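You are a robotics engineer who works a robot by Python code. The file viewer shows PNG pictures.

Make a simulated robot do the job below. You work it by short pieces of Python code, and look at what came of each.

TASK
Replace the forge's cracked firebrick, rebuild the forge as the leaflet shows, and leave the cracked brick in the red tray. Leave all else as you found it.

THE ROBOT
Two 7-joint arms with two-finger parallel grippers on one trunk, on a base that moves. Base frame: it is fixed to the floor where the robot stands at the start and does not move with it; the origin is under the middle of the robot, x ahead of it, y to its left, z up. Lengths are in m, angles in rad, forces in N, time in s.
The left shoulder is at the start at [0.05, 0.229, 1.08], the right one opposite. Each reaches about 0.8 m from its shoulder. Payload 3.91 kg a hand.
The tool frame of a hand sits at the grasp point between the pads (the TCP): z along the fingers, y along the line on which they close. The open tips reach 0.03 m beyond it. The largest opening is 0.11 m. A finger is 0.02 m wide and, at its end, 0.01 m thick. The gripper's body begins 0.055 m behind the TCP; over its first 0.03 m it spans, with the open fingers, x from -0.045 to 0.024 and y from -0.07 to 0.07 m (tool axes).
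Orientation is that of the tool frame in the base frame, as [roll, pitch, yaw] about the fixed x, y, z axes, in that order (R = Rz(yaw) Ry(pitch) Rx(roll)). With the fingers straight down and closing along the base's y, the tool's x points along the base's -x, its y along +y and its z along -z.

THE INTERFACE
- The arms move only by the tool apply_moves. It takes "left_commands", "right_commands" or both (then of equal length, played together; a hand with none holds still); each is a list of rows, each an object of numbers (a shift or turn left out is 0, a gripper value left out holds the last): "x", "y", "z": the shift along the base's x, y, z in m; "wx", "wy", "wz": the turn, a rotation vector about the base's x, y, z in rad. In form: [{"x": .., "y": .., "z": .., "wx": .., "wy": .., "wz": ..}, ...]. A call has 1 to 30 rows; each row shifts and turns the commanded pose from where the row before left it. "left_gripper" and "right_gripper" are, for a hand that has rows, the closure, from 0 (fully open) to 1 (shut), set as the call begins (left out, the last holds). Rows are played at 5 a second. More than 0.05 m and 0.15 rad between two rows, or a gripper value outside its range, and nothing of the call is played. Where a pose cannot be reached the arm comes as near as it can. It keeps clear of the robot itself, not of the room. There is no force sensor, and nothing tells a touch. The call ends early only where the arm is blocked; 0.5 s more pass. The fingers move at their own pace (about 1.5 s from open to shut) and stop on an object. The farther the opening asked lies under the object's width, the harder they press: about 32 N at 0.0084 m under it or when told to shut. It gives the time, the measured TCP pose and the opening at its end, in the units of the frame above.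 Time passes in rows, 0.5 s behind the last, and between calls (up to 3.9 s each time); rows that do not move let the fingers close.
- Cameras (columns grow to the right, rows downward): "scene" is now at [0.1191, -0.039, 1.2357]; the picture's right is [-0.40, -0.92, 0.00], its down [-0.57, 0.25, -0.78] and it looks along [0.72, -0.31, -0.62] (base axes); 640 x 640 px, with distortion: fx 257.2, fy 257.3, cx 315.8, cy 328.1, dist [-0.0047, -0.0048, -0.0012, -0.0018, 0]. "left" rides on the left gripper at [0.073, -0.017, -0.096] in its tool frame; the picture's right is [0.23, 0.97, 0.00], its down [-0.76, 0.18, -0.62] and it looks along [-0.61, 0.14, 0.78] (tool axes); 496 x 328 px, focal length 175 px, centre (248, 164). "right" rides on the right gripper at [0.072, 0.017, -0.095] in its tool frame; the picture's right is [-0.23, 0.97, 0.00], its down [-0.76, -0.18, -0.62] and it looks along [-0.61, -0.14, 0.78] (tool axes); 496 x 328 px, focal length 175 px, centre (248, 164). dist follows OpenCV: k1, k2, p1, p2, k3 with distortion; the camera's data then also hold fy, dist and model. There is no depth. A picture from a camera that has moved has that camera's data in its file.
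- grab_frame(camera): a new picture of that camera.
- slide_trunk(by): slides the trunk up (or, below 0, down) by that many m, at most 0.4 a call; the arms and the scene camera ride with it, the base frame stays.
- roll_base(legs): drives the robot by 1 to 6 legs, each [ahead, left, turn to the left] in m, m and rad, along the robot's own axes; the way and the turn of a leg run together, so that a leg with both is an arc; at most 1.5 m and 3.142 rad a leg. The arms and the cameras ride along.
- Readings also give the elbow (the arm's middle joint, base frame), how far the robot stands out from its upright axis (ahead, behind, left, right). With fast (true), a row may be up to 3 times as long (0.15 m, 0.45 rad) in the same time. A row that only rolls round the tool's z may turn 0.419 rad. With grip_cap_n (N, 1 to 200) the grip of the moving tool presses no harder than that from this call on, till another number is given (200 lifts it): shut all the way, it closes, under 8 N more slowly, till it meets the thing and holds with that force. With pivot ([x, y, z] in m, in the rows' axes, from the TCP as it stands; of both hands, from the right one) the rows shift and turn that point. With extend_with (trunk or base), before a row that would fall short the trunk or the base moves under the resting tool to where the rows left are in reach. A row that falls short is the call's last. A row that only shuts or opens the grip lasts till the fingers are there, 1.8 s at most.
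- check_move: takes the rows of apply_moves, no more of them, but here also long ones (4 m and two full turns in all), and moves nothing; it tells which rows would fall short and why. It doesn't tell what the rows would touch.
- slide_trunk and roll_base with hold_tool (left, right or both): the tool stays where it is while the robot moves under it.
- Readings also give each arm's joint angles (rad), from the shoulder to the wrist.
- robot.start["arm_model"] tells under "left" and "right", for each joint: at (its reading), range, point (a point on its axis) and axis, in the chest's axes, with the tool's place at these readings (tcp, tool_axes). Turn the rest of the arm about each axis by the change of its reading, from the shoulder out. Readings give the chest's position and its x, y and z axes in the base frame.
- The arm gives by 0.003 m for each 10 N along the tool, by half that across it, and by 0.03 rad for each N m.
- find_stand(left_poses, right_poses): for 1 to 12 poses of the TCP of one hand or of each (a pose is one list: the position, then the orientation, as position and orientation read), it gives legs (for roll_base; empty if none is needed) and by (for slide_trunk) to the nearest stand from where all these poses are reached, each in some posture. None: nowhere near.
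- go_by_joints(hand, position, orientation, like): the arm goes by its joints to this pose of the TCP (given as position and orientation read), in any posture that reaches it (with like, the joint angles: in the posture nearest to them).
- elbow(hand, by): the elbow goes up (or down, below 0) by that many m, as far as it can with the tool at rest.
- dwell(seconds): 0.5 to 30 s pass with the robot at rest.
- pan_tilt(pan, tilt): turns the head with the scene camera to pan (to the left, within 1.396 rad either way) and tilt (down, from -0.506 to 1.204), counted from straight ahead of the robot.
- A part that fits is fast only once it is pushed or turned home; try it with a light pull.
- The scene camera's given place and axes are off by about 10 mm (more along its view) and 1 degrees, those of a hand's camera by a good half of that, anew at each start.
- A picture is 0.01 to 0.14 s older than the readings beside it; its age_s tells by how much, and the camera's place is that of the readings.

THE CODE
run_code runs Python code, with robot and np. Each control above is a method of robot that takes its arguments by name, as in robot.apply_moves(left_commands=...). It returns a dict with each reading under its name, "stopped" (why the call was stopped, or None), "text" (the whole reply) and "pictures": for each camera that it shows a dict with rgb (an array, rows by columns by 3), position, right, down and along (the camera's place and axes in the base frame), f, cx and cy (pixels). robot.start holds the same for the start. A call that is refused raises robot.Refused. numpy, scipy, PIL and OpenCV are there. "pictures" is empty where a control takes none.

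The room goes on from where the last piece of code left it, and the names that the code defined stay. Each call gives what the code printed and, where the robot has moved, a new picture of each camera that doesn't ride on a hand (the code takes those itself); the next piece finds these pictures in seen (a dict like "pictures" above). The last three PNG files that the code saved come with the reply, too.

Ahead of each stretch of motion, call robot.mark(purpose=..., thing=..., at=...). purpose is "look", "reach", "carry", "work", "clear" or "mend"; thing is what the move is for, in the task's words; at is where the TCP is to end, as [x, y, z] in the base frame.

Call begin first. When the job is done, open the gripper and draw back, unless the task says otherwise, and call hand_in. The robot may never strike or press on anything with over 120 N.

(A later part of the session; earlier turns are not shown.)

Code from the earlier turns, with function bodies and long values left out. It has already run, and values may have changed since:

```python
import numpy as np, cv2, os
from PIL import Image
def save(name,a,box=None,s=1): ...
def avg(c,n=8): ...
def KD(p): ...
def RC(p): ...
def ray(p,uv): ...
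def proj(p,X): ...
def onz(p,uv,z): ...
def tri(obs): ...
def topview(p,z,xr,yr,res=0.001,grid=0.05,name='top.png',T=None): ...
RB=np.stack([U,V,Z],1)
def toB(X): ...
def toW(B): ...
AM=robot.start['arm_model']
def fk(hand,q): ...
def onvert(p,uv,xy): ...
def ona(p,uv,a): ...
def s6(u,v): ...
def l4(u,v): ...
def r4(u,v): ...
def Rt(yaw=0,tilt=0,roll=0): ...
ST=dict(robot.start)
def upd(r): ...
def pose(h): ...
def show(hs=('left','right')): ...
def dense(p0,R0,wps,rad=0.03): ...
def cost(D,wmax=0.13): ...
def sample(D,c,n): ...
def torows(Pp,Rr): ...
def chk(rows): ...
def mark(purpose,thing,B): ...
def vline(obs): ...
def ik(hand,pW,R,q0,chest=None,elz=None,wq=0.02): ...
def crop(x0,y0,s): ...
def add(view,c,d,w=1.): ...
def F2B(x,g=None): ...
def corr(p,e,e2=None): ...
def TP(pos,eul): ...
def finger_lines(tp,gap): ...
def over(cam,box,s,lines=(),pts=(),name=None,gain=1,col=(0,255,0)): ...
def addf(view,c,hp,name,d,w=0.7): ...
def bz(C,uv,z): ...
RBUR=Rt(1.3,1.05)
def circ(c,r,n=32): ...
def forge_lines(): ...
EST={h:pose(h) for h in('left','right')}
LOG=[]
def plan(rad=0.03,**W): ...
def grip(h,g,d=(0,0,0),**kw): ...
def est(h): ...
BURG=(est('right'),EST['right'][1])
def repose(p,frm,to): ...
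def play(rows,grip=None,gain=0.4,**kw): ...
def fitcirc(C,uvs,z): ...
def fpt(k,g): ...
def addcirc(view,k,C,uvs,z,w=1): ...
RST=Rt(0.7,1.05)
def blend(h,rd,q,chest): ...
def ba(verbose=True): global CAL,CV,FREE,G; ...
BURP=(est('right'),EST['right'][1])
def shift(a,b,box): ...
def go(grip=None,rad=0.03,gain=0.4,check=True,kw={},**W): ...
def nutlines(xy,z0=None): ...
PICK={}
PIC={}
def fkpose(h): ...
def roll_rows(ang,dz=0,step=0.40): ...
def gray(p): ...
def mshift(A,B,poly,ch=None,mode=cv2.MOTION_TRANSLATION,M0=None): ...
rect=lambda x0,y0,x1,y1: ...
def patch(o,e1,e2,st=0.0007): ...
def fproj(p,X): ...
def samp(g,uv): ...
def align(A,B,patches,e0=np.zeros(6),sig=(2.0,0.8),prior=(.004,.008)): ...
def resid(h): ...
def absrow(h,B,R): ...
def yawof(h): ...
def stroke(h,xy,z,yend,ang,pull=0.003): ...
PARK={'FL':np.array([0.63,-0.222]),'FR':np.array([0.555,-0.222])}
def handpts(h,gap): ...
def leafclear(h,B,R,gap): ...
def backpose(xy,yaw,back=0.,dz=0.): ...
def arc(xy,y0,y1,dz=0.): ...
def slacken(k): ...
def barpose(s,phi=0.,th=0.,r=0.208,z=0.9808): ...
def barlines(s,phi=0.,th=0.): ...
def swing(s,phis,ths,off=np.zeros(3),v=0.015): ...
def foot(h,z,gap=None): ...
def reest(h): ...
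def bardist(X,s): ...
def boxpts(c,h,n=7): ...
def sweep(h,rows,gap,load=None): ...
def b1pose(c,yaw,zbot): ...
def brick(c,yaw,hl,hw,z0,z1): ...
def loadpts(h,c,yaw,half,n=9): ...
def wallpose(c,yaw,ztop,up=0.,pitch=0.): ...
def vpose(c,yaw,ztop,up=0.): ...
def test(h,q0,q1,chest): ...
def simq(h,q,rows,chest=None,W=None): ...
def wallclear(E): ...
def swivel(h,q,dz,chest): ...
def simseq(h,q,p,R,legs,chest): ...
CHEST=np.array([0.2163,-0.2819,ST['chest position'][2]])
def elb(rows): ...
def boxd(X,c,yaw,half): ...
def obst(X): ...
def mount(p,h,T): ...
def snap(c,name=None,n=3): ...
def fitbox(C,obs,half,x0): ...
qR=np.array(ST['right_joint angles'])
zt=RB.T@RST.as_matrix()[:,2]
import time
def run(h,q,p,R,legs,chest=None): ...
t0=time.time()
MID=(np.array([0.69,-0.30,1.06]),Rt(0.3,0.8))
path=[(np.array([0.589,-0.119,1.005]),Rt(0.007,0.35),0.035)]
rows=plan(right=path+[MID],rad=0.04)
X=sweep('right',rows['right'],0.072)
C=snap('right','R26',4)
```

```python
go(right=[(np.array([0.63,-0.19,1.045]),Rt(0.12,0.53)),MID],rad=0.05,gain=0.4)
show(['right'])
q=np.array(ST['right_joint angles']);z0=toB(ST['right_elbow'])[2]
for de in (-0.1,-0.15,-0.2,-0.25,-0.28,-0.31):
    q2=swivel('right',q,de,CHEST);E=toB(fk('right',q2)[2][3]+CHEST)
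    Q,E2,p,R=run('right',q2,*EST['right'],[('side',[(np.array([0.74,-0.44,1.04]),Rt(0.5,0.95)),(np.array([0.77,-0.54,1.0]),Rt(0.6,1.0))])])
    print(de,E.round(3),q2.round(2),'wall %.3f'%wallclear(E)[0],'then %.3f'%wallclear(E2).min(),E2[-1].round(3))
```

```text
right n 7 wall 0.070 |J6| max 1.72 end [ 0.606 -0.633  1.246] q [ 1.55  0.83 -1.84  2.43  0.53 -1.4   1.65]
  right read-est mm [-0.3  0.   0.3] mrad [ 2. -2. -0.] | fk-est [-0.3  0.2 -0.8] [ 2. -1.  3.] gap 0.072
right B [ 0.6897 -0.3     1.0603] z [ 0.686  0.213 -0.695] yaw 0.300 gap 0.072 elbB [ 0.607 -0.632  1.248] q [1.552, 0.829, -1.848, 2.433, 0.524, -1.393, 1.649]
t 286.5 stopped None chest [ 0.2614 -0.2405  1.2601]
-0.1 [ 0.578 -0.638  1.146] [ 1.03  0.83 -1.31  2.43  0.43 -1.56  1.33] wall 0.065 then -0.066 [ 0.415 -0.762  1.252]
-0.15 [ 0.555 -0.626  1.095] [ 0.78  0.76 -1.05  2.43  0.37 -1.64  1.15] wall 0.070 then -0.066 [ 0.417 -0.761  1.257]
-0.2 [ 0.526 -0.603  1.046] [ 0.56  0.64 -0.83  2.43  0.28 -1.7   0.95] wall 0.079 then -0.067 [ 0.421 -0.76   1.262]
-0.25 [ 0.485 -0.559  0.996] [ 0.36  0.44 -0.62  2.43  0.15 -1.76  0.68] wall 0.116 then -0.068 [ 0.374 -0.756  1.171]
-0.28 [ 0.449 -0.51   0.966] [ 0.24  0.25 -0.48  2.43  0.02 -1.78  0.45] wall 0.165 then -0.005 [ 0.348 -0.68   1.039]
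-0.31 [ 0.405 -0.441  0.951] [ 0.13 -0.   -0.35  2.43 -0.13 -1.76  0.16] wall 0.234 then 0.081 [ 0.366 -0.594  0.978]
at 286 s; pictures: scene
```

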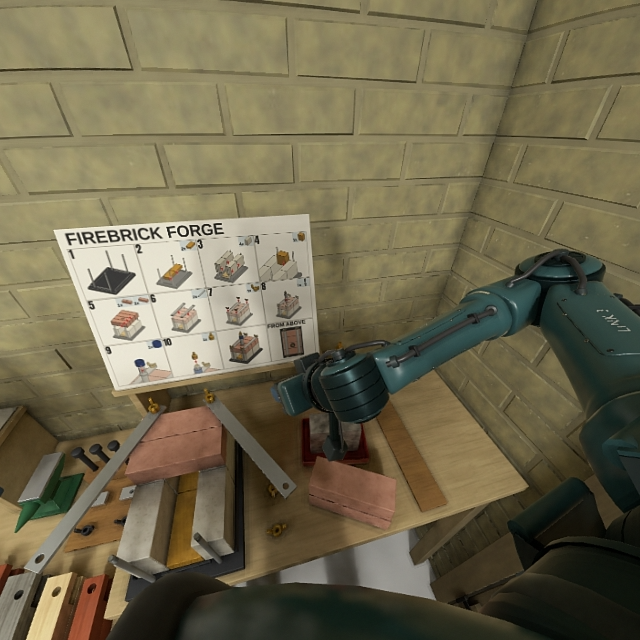

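```python
r=upd(robot.elbow(hand='right',by=-0.31));print(r['text'][:300]);reest('right');CHEST[2]=ST['chest position'][2];show(['right'])
q=np.array(ST['right_joint angles'])
zt=RB.T@RST.as_matrix()[:,2]
for W_ in [[(np.array([0.74,-0.44,1.04]),Rt(0.5,0.95)),(np.array([0.77,-0.54,1.0]),Rt(0.6,1.0))],[(np.array([0.73,-0.44,1.04]),Rt(0.45,0.85)),(np.array([0.75,-0.56,1.0]),Rt(0.6,0.9))]]:
    simseq('right',q,*EST['right'],[('side',W_),('pre',[(BURP[0]-0.07*zt,RST)]),('grip',[(BURP[0],RST)]),('lift',[(BURP[0]+[0,0,0.06],RST)]),('carry',[(np.array([0.78,-0.445,0.97]),RST),(np.array([0.66,-0.28,1.04]),Rt(1.05,1.05)),(BURG[0]+[0,0,0.07],RBUR)]),('down',[(BURG[0],RBUR)])],CHEST)
```

```text
clock: 289.2
left_position: [0.5924, 0.0204, 1.1104]
left_orientation: [3.14, -0.003, 2.975]
left_finger_gap: 0.0753
left_joint angles: [1.724, 1.241, -1.599, 2.105, -1.468, 1.651, -2.442]
left_elbow: [0.3865, 0.236, 1.2772]
right_position: [0.6283, -0.4132, 1.0601]
right_orientation: [3.138, 0.799,
right B [ 0.6897 -0.2996  1.0601] z [ 0.684  0.215 -0.697] yaw 0.302 gap 0.072 elbB [ 0.415 -0.453  0.955] q [0.154, 0.044, -0.374, 2.433, -0.101, -1.784, 0.213]
t 289.2 stopped None chest [ 0.2609 -0.2405  1.2579]
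side     n 9 J6 -1.75 J2 0.07 J4 2.45 | clear 0.068 at [ 0.362 -0.607  0.986] end [ 0.362 -0.607  0.986] q [-0.11  0.47  0.47  1.97  1.11 -1.2  -0.62]
pre      n 5 J6 -1.18 J2 0.35 J4 1.95 | clear 0.072 at [ 0.364 -0.603  0.984] end [ 0.389 -0.563  0.968] q [ 0.    0.35  0.25  1.68  1.1  -1.   -0.89]
grip     n 4 J6 -0.99 J2 0.28 J4 1.65 | clear 0.116 at [ 0.395 -0.559  0.968] end [ 0.433 -0.532  0.968] q [ 0.17  0.28  0.15  1.44  1.04 -0.91 -0.97]
lift     n 3 J6 -1.02 J2 0.28 J4 1.61 | clear 0.133 at [ 0.439 -0.542  0.972] end [ 0.439 -0.542  0.972] q [ 0.18  0.31  0.16  1.61  0.97 -1.02 -0.78]
carry    n15 J6 -1.38 J2 -0.14 J4 2.38 | clear 0.118 at [ 0.361 -0.557  0.964] end [ 0.422 -0.391  0.963] q [ 0.22 -0.14 -0.61  2.08  0.45 -1.36 -0.35]
down     n 4 J6 -1.33 J2 -0.13 J4 2.07 | clear 0.257 at [ 0.394 -0.418  0.953] end [ 0.394 -0.418  0.953] q [ 0.11 -0.06 -0.63  1.97  0.48 -1.15 -0.46]
side     n 9 J6 -1.76 J2 0.07 J4 2.45 | clear 0.071 at [ 0.361 -0.604  0.984] end [ 0.361 -0.604  0.984] q [-0.11  0.46  0.55  2.01  1.07 -1.36 -0.62]
pre      n 5 J6 -1.33 J2 0.28 J4 1.98 | clear 0.077 at [ 0.363 -0.598  0.981] end [ 0.392 -0.543  0.962] q [ 0.03  0.28  0.31  1.68  1.05 -1.07 -0.93]
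grip     n 4 J6 -1.05 J2 0.22 J4 1.65 | clear 0.135 at [ 0.397 -0.54   0.962] end [ 0.434 -0.516  0.964] q [ 0.18  0.22  0.22  1.44  1.   -0.96 -1.01]
lift     n 3 J6 -1.07 J2 0.22 J4 1.61 | clear 0.151 at [ 0.44  -0.524  0.968] end [ 0.44  -0.524  0.968] q [ 0.2   0.25  0.22  1.61  0.93 -1.07 -0.83]
carry    n15 J6 -1.42 J2 -0.19 J4 2.38 | clear 0.140 at [ 0.375 -0.535  0.958] end [ 0.408 -0.377  0.964] q [ 0.18 -0.19 -0.58  2.08  0.42 -1.39 -0.41]
down     n 4 J6 -1.36 J2 -0.18 J4 2.07 | clear 0.270 at [ 0.381 -0.405  0.953] end [ 0.381 -0.405  0.953] q [ 0.08 -0.12 -0.59  1.97  0.46 -1.18 -0.53]
at 289 s; pictures: scene
```

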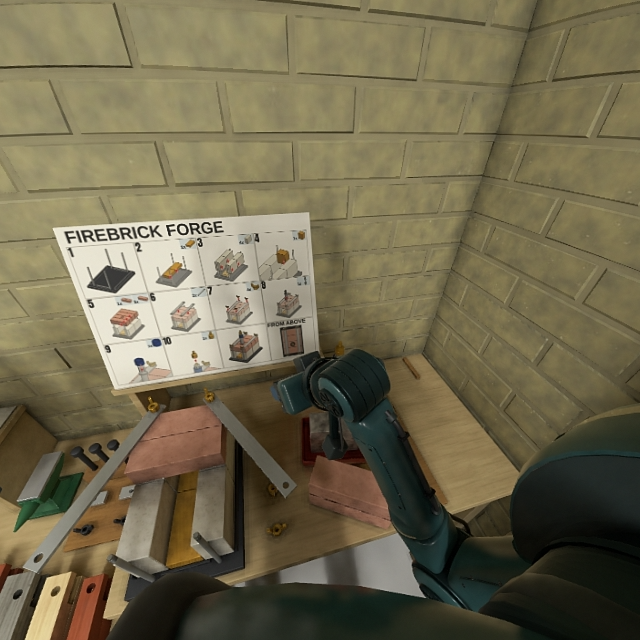

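```python
BS_,RS_=PARK['b1']
mark('reach','front roof brick',BS_)
go(right=[(np.array([0.73,-0.44,1.04]),Rt(0.45,0.85)),(np.array([0.75,-0.56,1.0]),Rt(0.6,0.9))],left=[(np.array([0.58,-0.16,1.08]),Rt(0.6,-0.2)),(BS_+[0,-0.0,0.135],RS_),(BS_+[0,0,0.075],RS_,0.03)],rad=0.05,gain=0.5,grip=dict(right=0.055))
show()
C=snap('left','L22',4)
yb=1.047;cb=BS_[:2]-0.005*np.array([np.cos(yb),np.sin(yb)])
over(C,(100,0,400,240),3.5,name='a.png',gain=1.2,lines=brick(cb,yb,0.079,0.0285,BS_[2]-0.0386,BS_[2]+0.0033))
print([k for k in PIC])
```

```text
right n 16 wall 0.072 |J6| max 1.77 end [ 0.362 -0.603  0.983] q [-0.11  0.45  0.56  2.01  1.07 -1.37 -0.62]
left n 16  |J6| max 1.65 end [ 0.576 -0.022  1.198] q [ 1.39 -0.15 -1.78  1.5  -1.53  1.09 -0.64]
  right read-est mm [-0.5 -0.1  0. ] mrad [ 5.  3. -1.] | fk-est [ 0.4 -0.3 -0.1] [ 5.  4. -3.] gap 0.0549
  left read-est mm [-0.3 -0.8  0. ] mrad [-1.  0. -4.] | fk-est [ 0.3 -0.  -1.1] [ 0.  0. -4.] gap 0.0753
left B [ 0.5772 -0.3715  0.9594] z [-0.173 -0.297 -0.939] yaw 1.043 gap 0.0753 elbB [ 0.575 -0.018  1.194] q [1.377, -0.154, -1.775, 1.499, -1.539, 1.1, -0.651]
right B [ 0.7495 -0.5601  1.    ] z [ 0.645  0.445 -0.621] yaw 0.599 gap 0.0549 elbB [ 0.362 -0.605  0.986] q [-0.11, 0.456, 0.555, 2.002, 1.072, -1.367, -0.614]
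t 292.8 stopped None chest [ 0.261  -0.2408  1.258 ]
['FL0', 'FL5', 'FLpark', 'FR0', 'FRpark', 'BRslack', 'BLslack', 'barL0', 'barLout', 'barR0', 'barRout', 'b2open', 'b2grip', 'b2park', 'b2parkopen', 'b1open', 'b1grip', 'b1up', 'b1park', 'b1parkopen', 'wopen', 'wgrip']
at 293 s; pictures: scene, a.png
```

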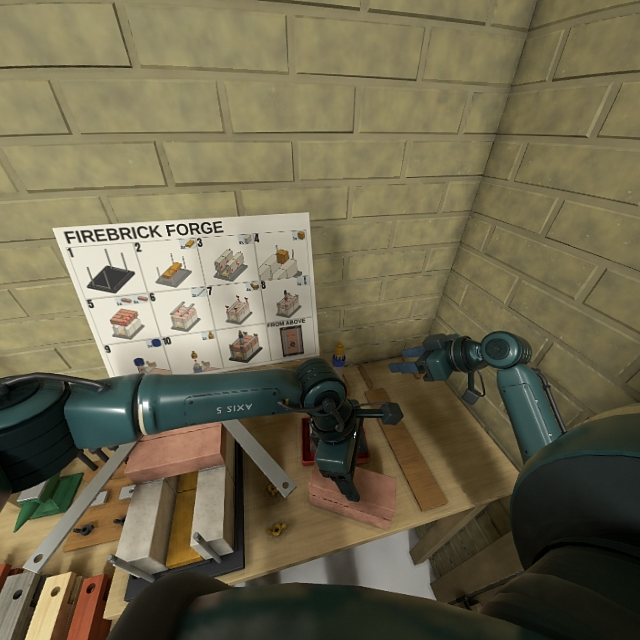

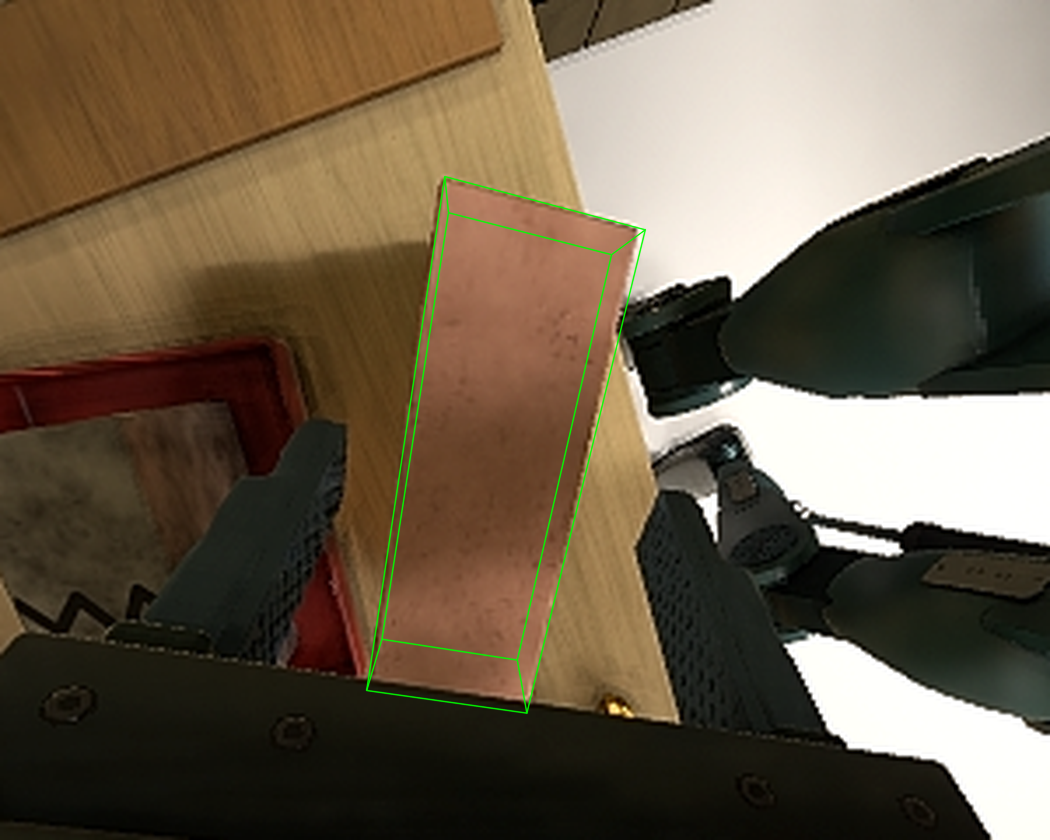

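```python
go(left=[(BS_,RS_,0.025)],gain=0.5)
grip('left',0,gain=0.3)
C=snap('left','L23',4);PIC['b1regrip']=C
print(type(PIC['b1grip']),est('left'))
def side(As,box,s,name,gain=1.2):
    Image.fromarray(np.hstack([over(A,box,s,gain=gain) for A in As])).save(name)
side([C,PIC['b1park'],PIC['b1grip']],(150,20,350,220),2.6,'a.png')
over(PIC['b1grip'],(60,0,440,230),3,name='b.png',gain=1.2)
over(PIC['b2open'],(60,0,440,230),3,name='c.png',gain=1.2)
```

```text
left n 5  |J6| max 1.09 end [ 0.563 -0.032  1.155] q [ 1.24 -0.18 -1.88  1.37 -1.61  1.   -0.73]
  left read-est mm [ 0.6 -1.1 -0.1] mrad [-2. -2. -4.] | fk-est [ 0.4 -0.9  0.2] [-1. -0. -6.] gap 0.0753
  left read-est mm [ 0.3 -0.3 -0.3] mrad [ 2. -1. -6.] | fk-est [ 0.1 -0.7  0.2] [-1. -2. -5.] gap 0.0569
<class 'dict'> [ 0.5778 -0.3713  0.8844]
at 295 s; pictures: scene, a.png, b.png, c.png
```

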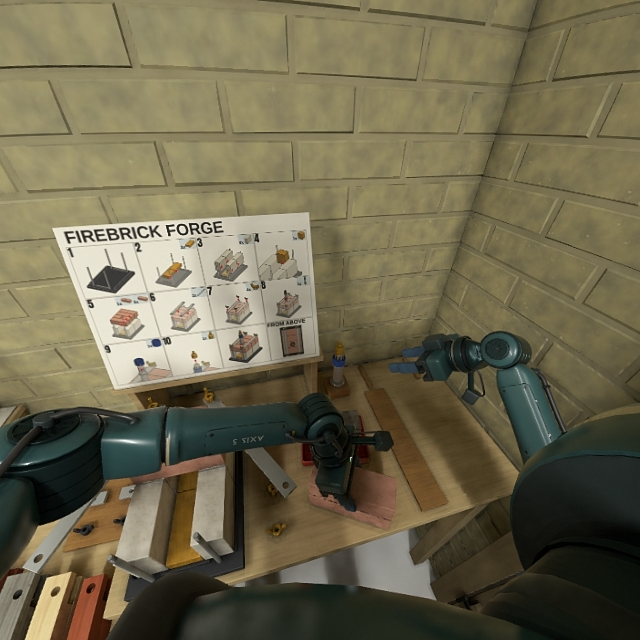

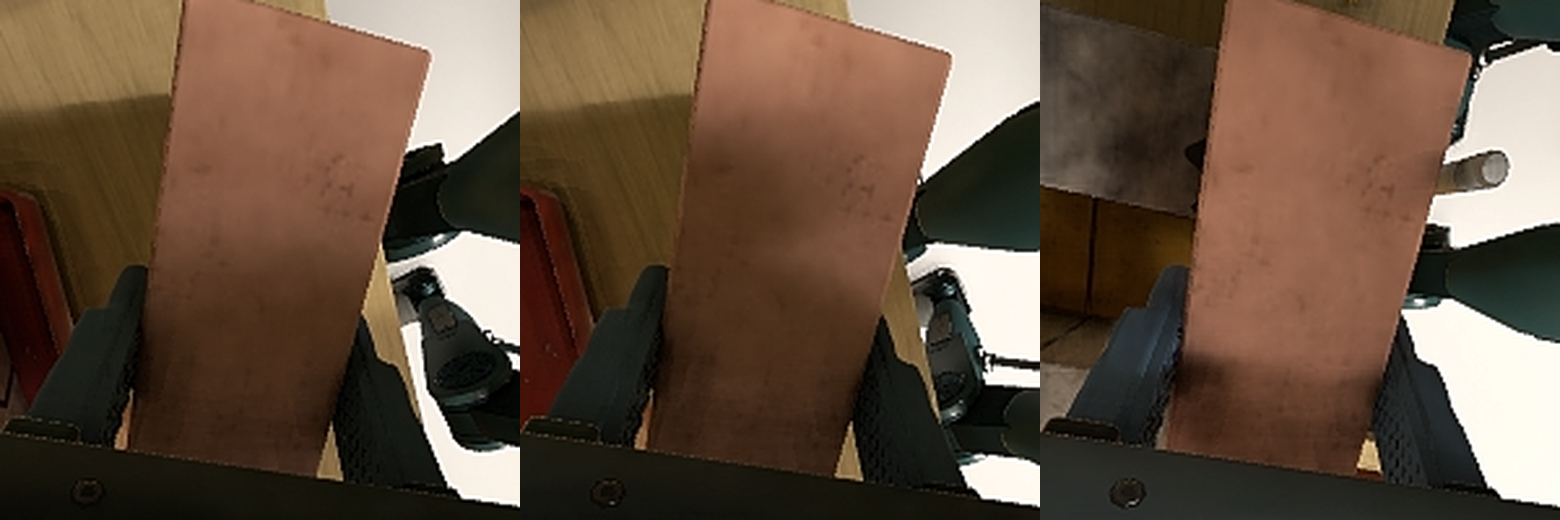

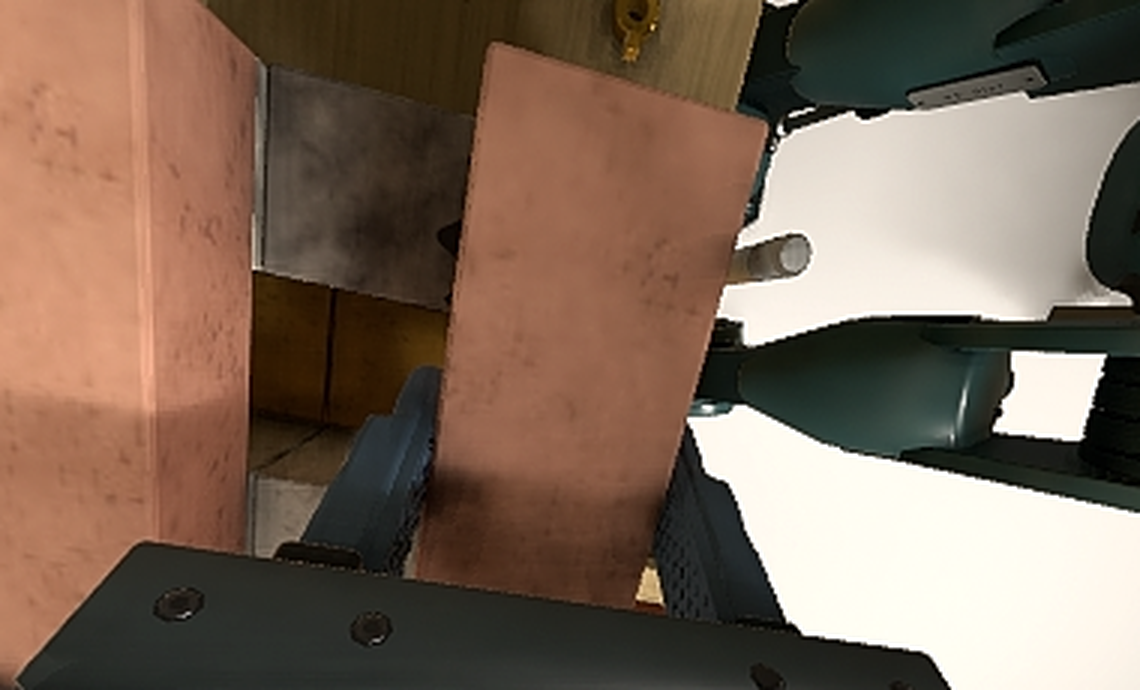

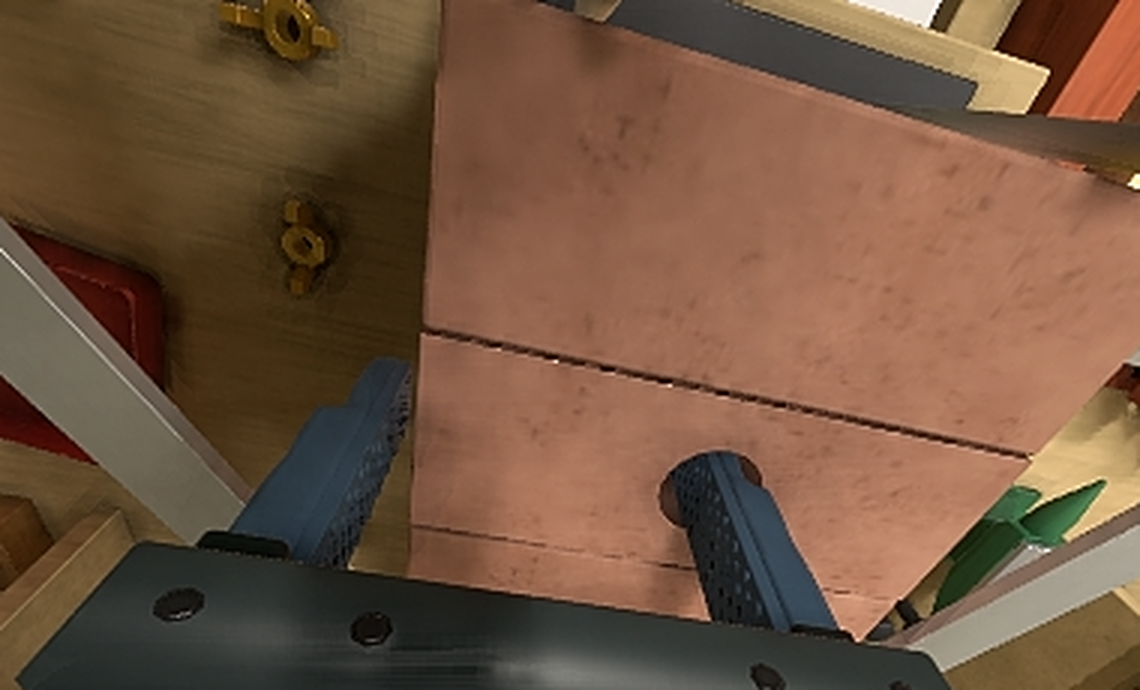

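```python
LOAD1=loadpts('left',np.array([*cb,BS_[2]-0.0176]),yb,[0.079,0.0285,0.021])
B1T=PICK['b1'][0]+[-0.0006,-0.0004,0];R1T=PICK['b1'][1]
path=[(BS_+[0,0,0.06],RS_,0.035),(BS_+[0,0.03,0.15],RS_),(np.array([0.572,-0.20,1.04]),Rt(1.33,-0.35)),(B1T+[0.003,0,0.085],R1T),(B1T+[0,0,0.035],R1T,0.02),(B1T+[0,0,0.010],R1T,0.012)]
rows=plan(left=path,rad=0.03);X=sweep('left',rows['left'],0.057,LOAD1);print({k:round(float(v),4) for k,v in obst(X).items()})
mark('carry','front roof brick',B1T)
go(left=path,rad=0.03,gain=0.5)
C=snap('left','L24',4)
side([C,PIC['b1grip']],(100,0,380,230),2.8,'a.png')
print(est('left'),B1T)
```

```text
{'burner': 0.1799, 'cracked': 0.0324, 'barR': 0.0174, 'barL': 0.0401, 'leaf': 0.1311, 'rodFR': 0.0019, 'rodFL': 0.0015, 'roof': 0.0416, 'stack': 0.0, 'zmin': 0.8487}
left n 17  |J6| max 1.19 end [0.429 0.258 1.218] q [ 1.4   0.92 -1.83  2.18 -1.72  0.99 -0.49]
  left read-est mm [-0.1  0.4 -0.4] mrad [ 4. -2. -0.] | fk-est [-0.9  0.1 -0.1] [ 4. -1.  1.] gap 0.0
[ 0.5656 -0.0607  0.9558] [ 0.5659 -0.0608  0.9459]
at 299 s; pictures: scene, a.png
```

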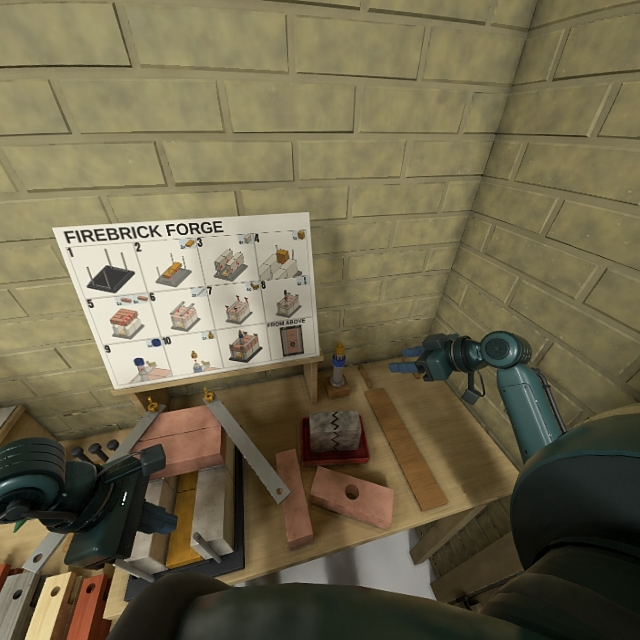

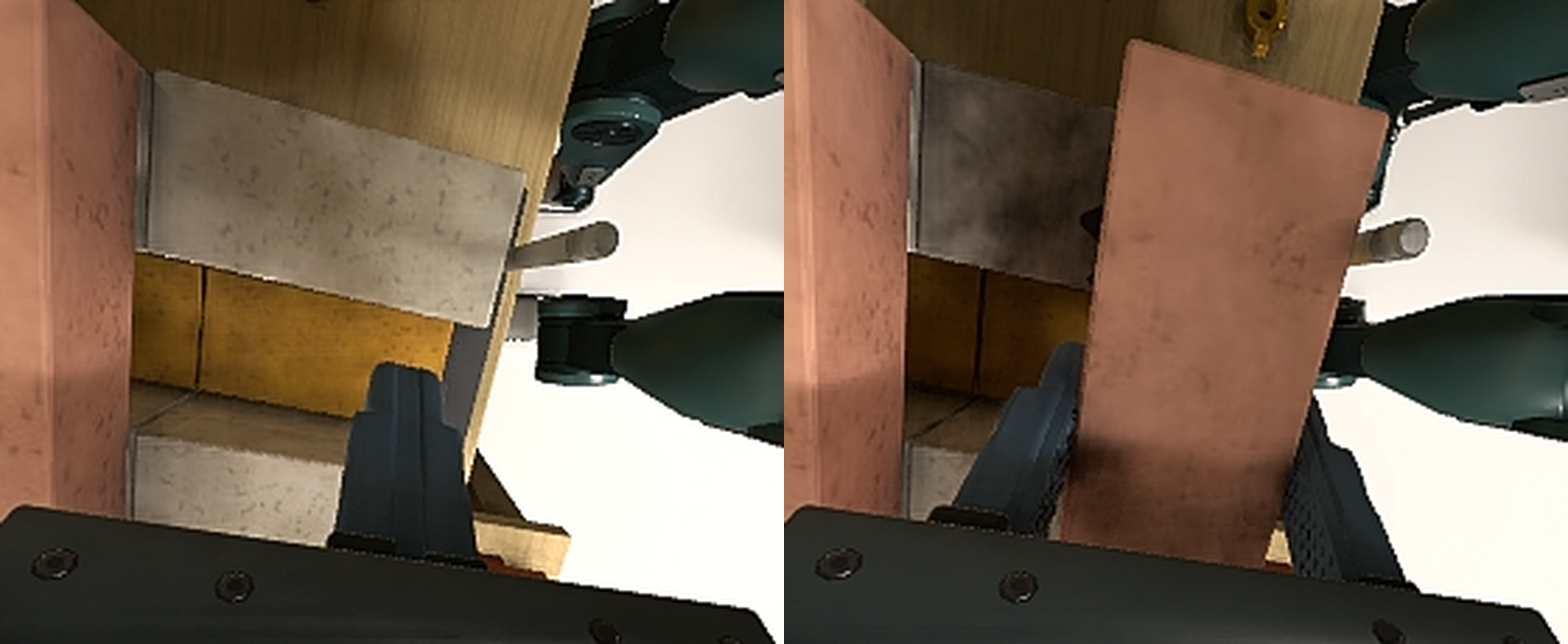

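```python
S6=snap('scene','S6',6)
over(S6,(190,380,410,570),5,name='a.png',gain=1.4)
over(CV['S_r1'],(190,380,410,570),5,name='b.png',gain=1.4)
over(C,(0,0,496,328),2.4,name='c.png',gain=1.3)
show()
pp,RR=EST['left']
for w in rows['left']: print({k:round(v,3) for k,v in w.items()})
```

```text
left B [ 0.5658 -0.0605  0.9555] z [ 0.005 -0.339 -0.941] yaw 1.577 gap 0.0 elbB [0.429 0.26  1.217] q [1.4, 0.918, -1.833, 2.18, -1.73, 0.997, -0.483]
right B [ 0.7495 -0.5597  0.9999] z [ 0.646  0.441 -0.622] yaw 0.596 gap 0.0549 elbB [ 0.361 -0.604  0.982] q [-0.108, 0.456, 0.555, 2.004, 1.07, -1.368, -0.611]
t 299.1 stopped None chest [ 0.2611 -0.2409  1.2576]
{'x': -0.0, 'y': 0.0, 'z': 0.011, 'wx': 0.0, 'wy': 0.0, 'wz': 0.001}
{'x': -0.0, 'y': 0.001, 'z': 0.031, 'wx': 0.0, 'wy': 0.0, 'wz': 0.002}
{'x': 0.001, 'y': 0.006, 'z': 0.036, 'wx': 0.0, 'wy': 0.0, 'wz': 0.001}
{'x': 0.002, 'y': 0.012, 'z': 0.037, 'wx': 0.0, 'wy': 0.0, 'wz': 0.0}
{'x': 0.003, 'y': 0.022, 'z': 0.031, 'wx': -0.0, 'wy': 0.0, 'wz': 0.018}
{'x': 0.005, 'y': 0.038, 'z': 0.005, 'wx': 0.0, 'wy': -0.0, 'wz': 0.083}
{'x': 0.005, 'y': 0.039, 'z': 0.002, 'wx': -0.0, 'wy': 0.0, 'wz': 0.079}
{'x': 0.005, 'y': 0.039, 'z': 0.001, 'wx': -0.0, 'wy': -0.0, 'wz': 0.079}
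{'x': 0.006, 'y': 0.039, 'z': -0.001, 'wx': -0.0, 'wy': -0.0, 'wz': 0.073}
{'x': 0.006, 'y': 0.039, 'z': -0.003, 'wx': -0.0, 'wy': -0.0, 'wz': 0.07}
{'x': 0.006, 'y': 0.039, 'z': -0.003, 'wx': -0.0, 'wy': -0.0, 'wz': 0.07}
{'x': 0.004, 'y': 0.031, 'z': -0.011, 'wx': -0.0, 'wy': -0.0, 'wz': 0.061}
{'x': -0.001, 'y': 0.003, 'z': -0.019, 'wx': 0.0, 'wy': 0.0, 'wz': 0.0}
{'x': -0.001, 'y': 0.0, 'z': -0.02, 'wx': 0.0, 'wy': 0.0, 'wz': 0.0}
{'x': -0.0, 'y': 0.0, 'z': -0.013, 'wx': 0.0, 'wy': 0.0, 'wz': 0.0}
{'x': -0.0, 'y': 0.0, 'z': -0.011, 'wx': 0.0, 'wy': 0.0, 'wz': 0.0}
{'x': 0.0, 'y': 0.0, 'z': -0.004, 'wx': 0.0, 'wy': 0.0, 'wz': 0.0}
at 299 s; pictures: a.png, b.png, c.png
```

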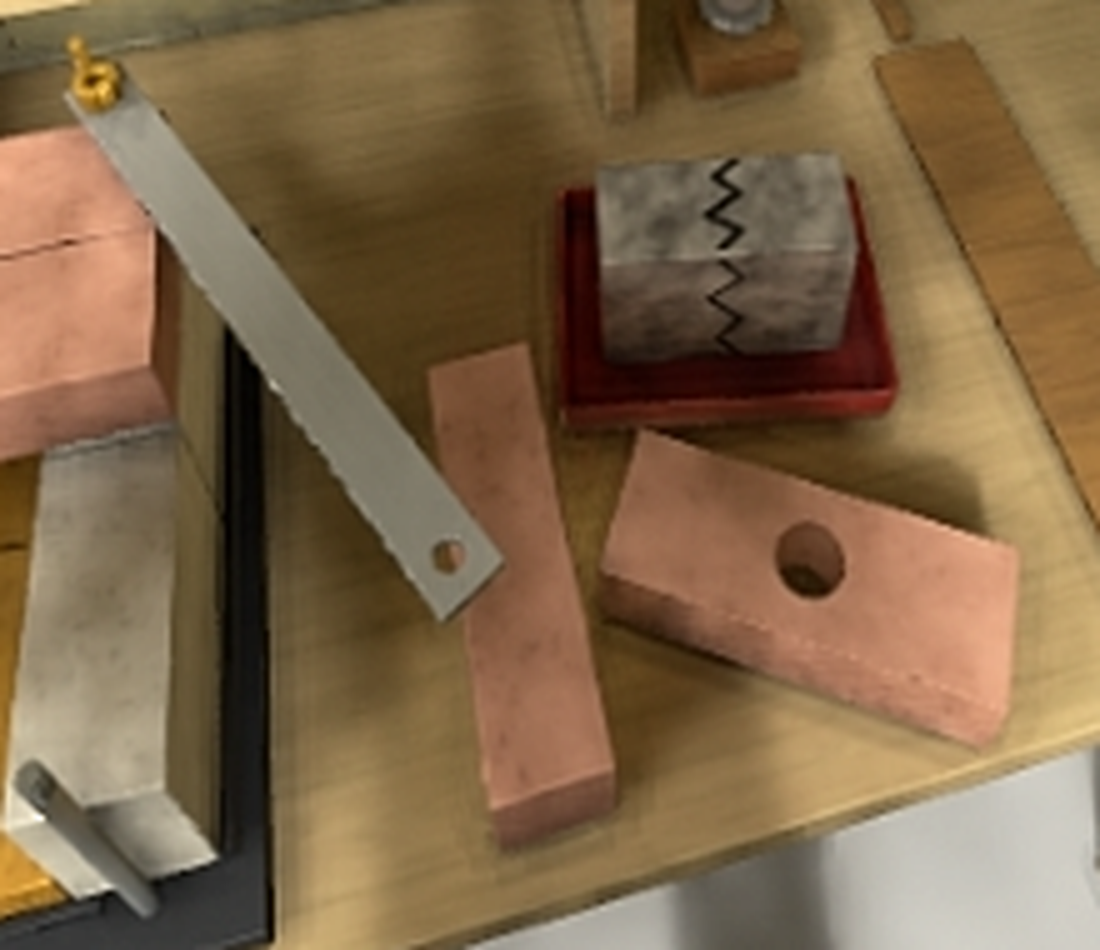

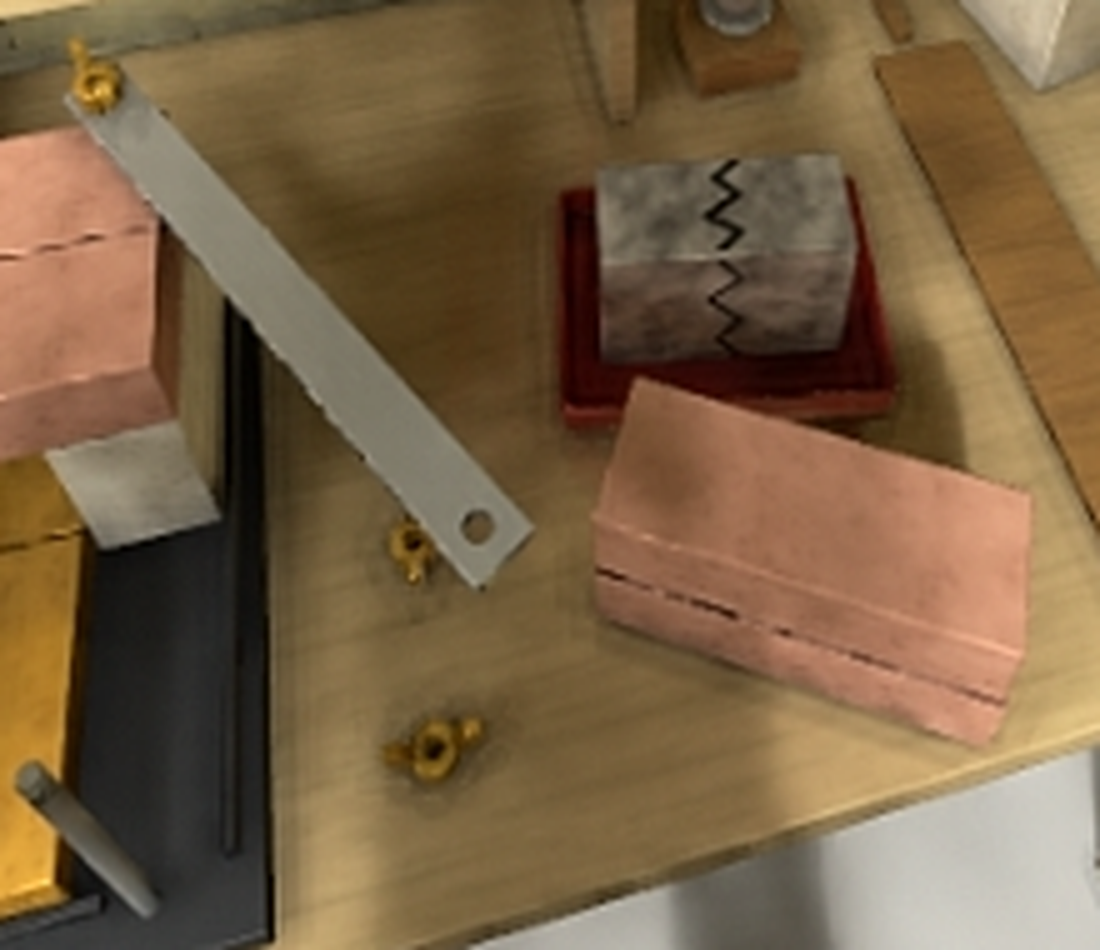

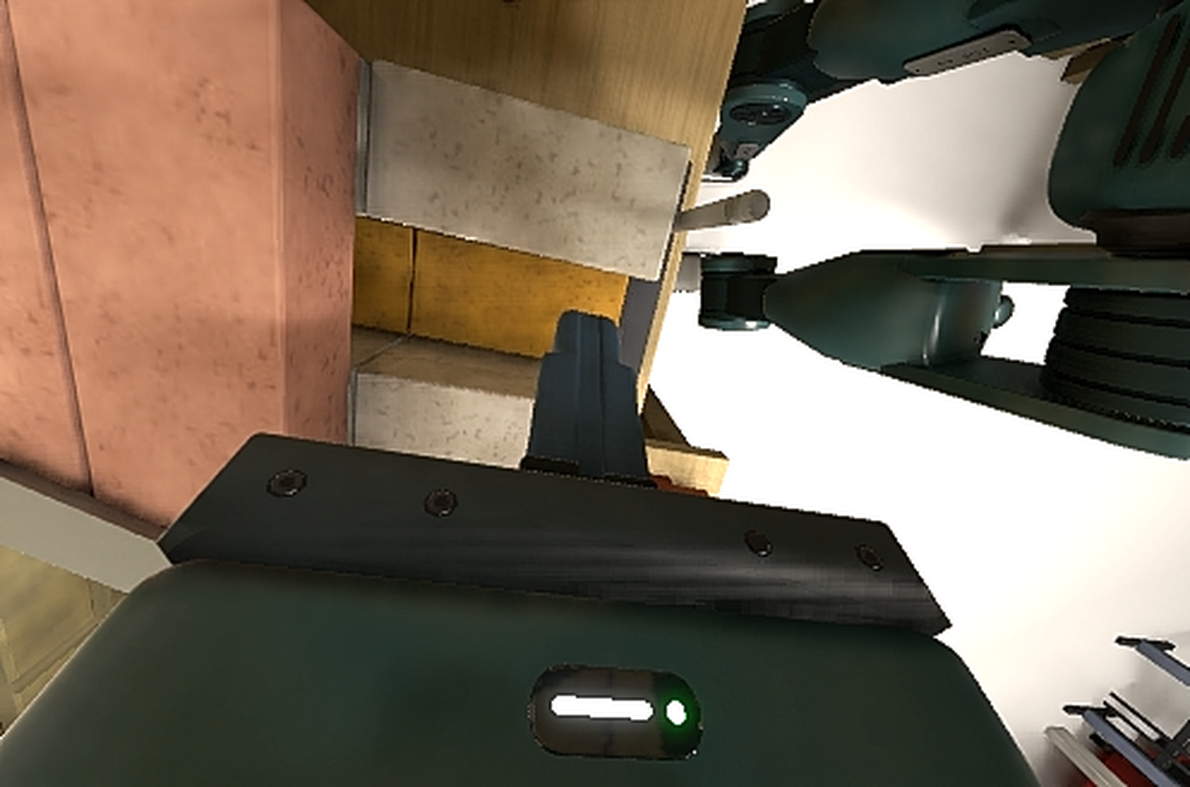

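```python
over(S6,(0,330,330,640),3.6,name='a.png',gain=1.5)
over(S6,(250,330,600,640),3.4,name='b.png',gain=1.5)
CR=snap('right','R27',4)
over(CR,(0,0,496,328),2.6,name='c.png',gain=1.2)
```

```text
at 299 s; pictures: a.png, b.png, c.png
```

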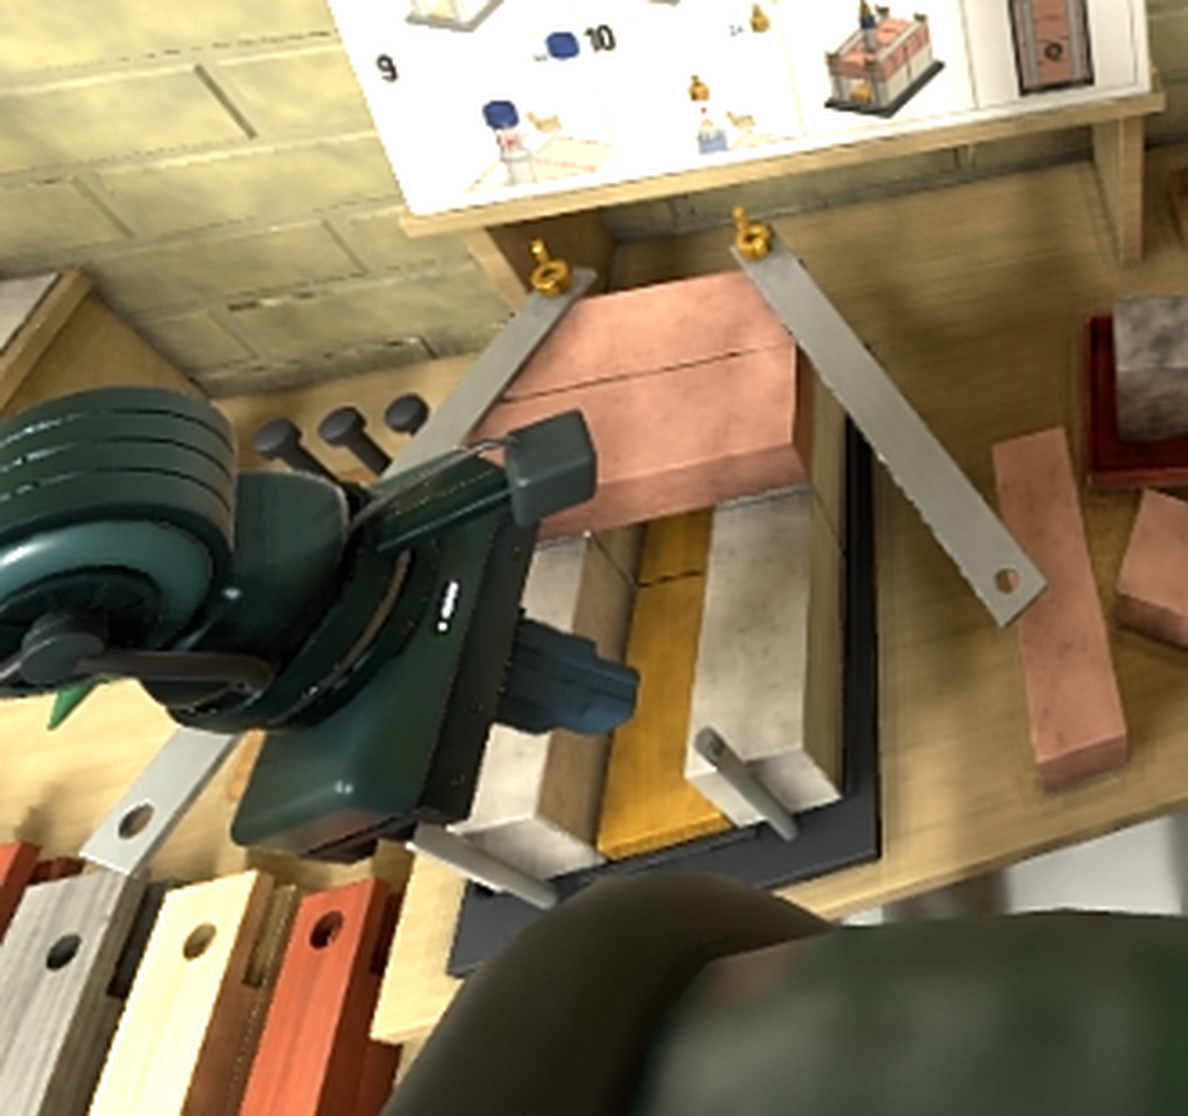

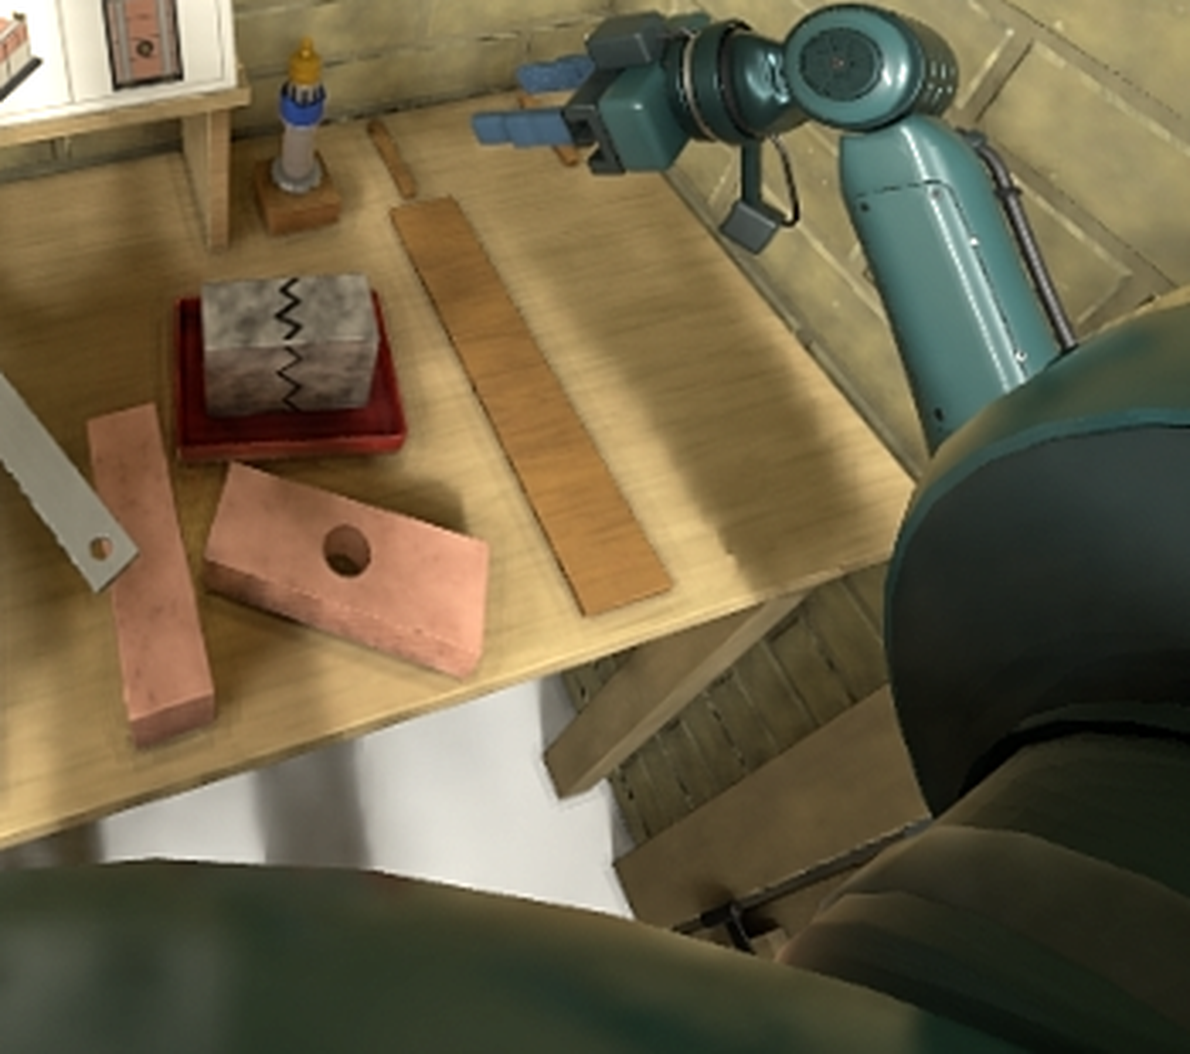

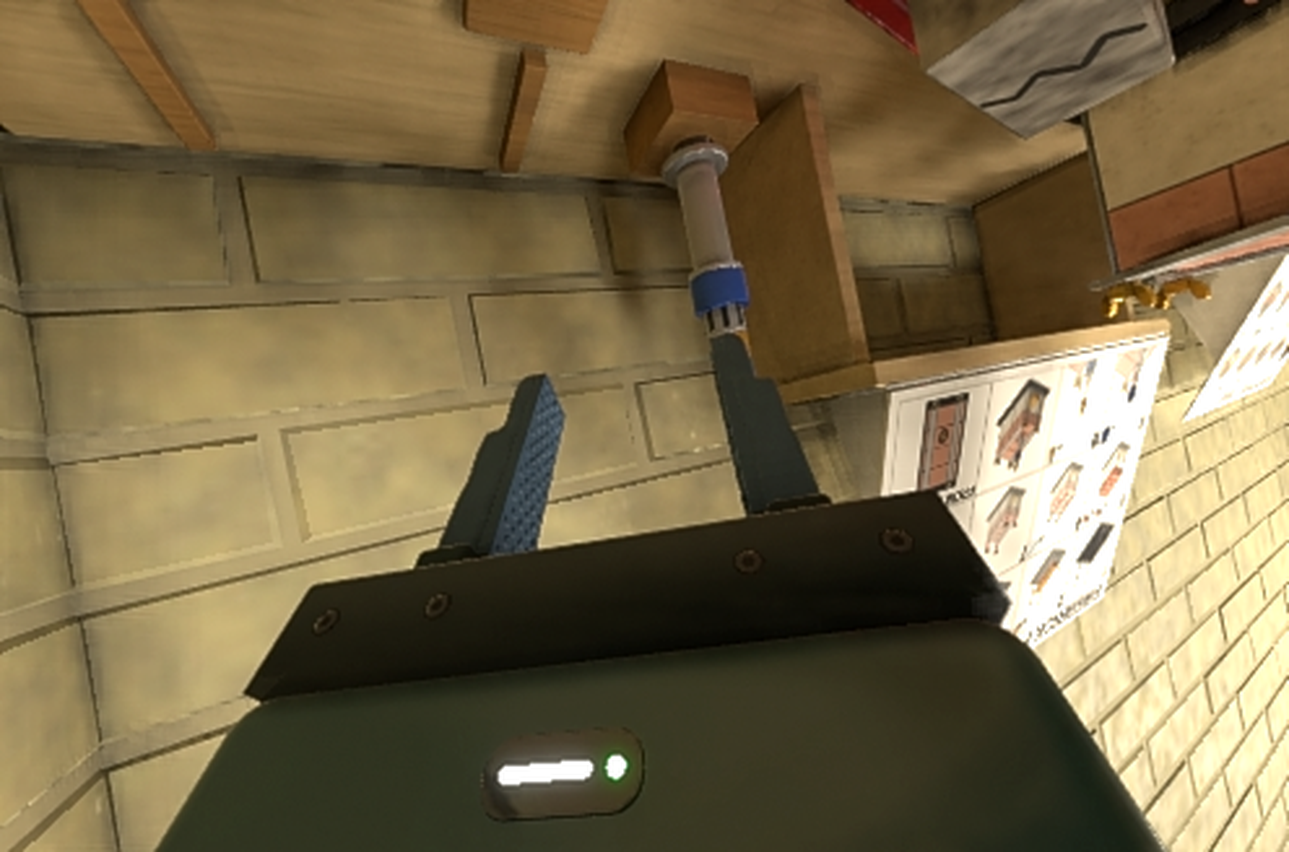

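```python
C=snap('left','L24',8)
over(C,(150,0,320,60),7,name='a.png',gain=1.8)
print(bz(C,(212,0),0.803),bz(C,(150,0),0.803),bz(C,(300,0),0.803))
S6=snap('scene','S6',16)
over(S6,(255,440,335,560),9,name='b.png',gain=1.6)
f=crop(190,380,5)
for z in (0.857,0.87,0.88):
    P=np.array([bz(S6,f(*u),z) for u in [(428,370),(527,343),(614,768),(490,810)]]);print(z,P.round(4).tolist(),np.linalg.norm(P[0]-P[1]).round(4),np.linalg.norm(P[2]-P[3]).round(4),np.linalg.norm(P[0]-P[3]).round(4))
print([bz(S6,f(*u),0.80).round(4) for u in [(500,850),(617,808)]],toB(S6['position']))
D=np.abs(S6['rgb'].astype(int)-CV['S_r1']['rgb'].astype(int)).sum(2)
Image.fromarray(np.clip(D*2,0,255).astype(np.uint8)).resize((1100,1100)).save('c.png')
```

```text
[ 0.6286 -0.212   0.803 ] [ 0.7002 -0.1933  0.803 ] [ 0.5211 -0.24    0.803 ]
0.857 [[0.6777, -0.2365, 0.857], [0.6796, -0.2801, 0.857], [0.5225, -0.2838, 0.857], [0.5209, -0.2402, 0.857]] 0.0437 0.0437 0.1568
0.87 [[0.6709, -0.2369, 0.87], [0.6728, -0.2796, 0.87], [0.5194, -0.2832, 0.87], [0.5178, -0.2406, 0.87]] 0.0427 0.0426 0.1531
0.88 [[0.6657, -0.2373, 0.88], [0.6676, -0.2791, 0.88], [0.517, -0.2827, 0.88], [0.5155, -0.2408, 0.88]] 0.0419 0.0419 0.1503
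[array([ 0.5219, -0.2405,  0.8   ]), array([ 0.524 , -0.2852,  0.8   ])] [ 0.3891 -0.2555  1.4105]
at 299 s; pictures: a.png, b.png, c.png
```

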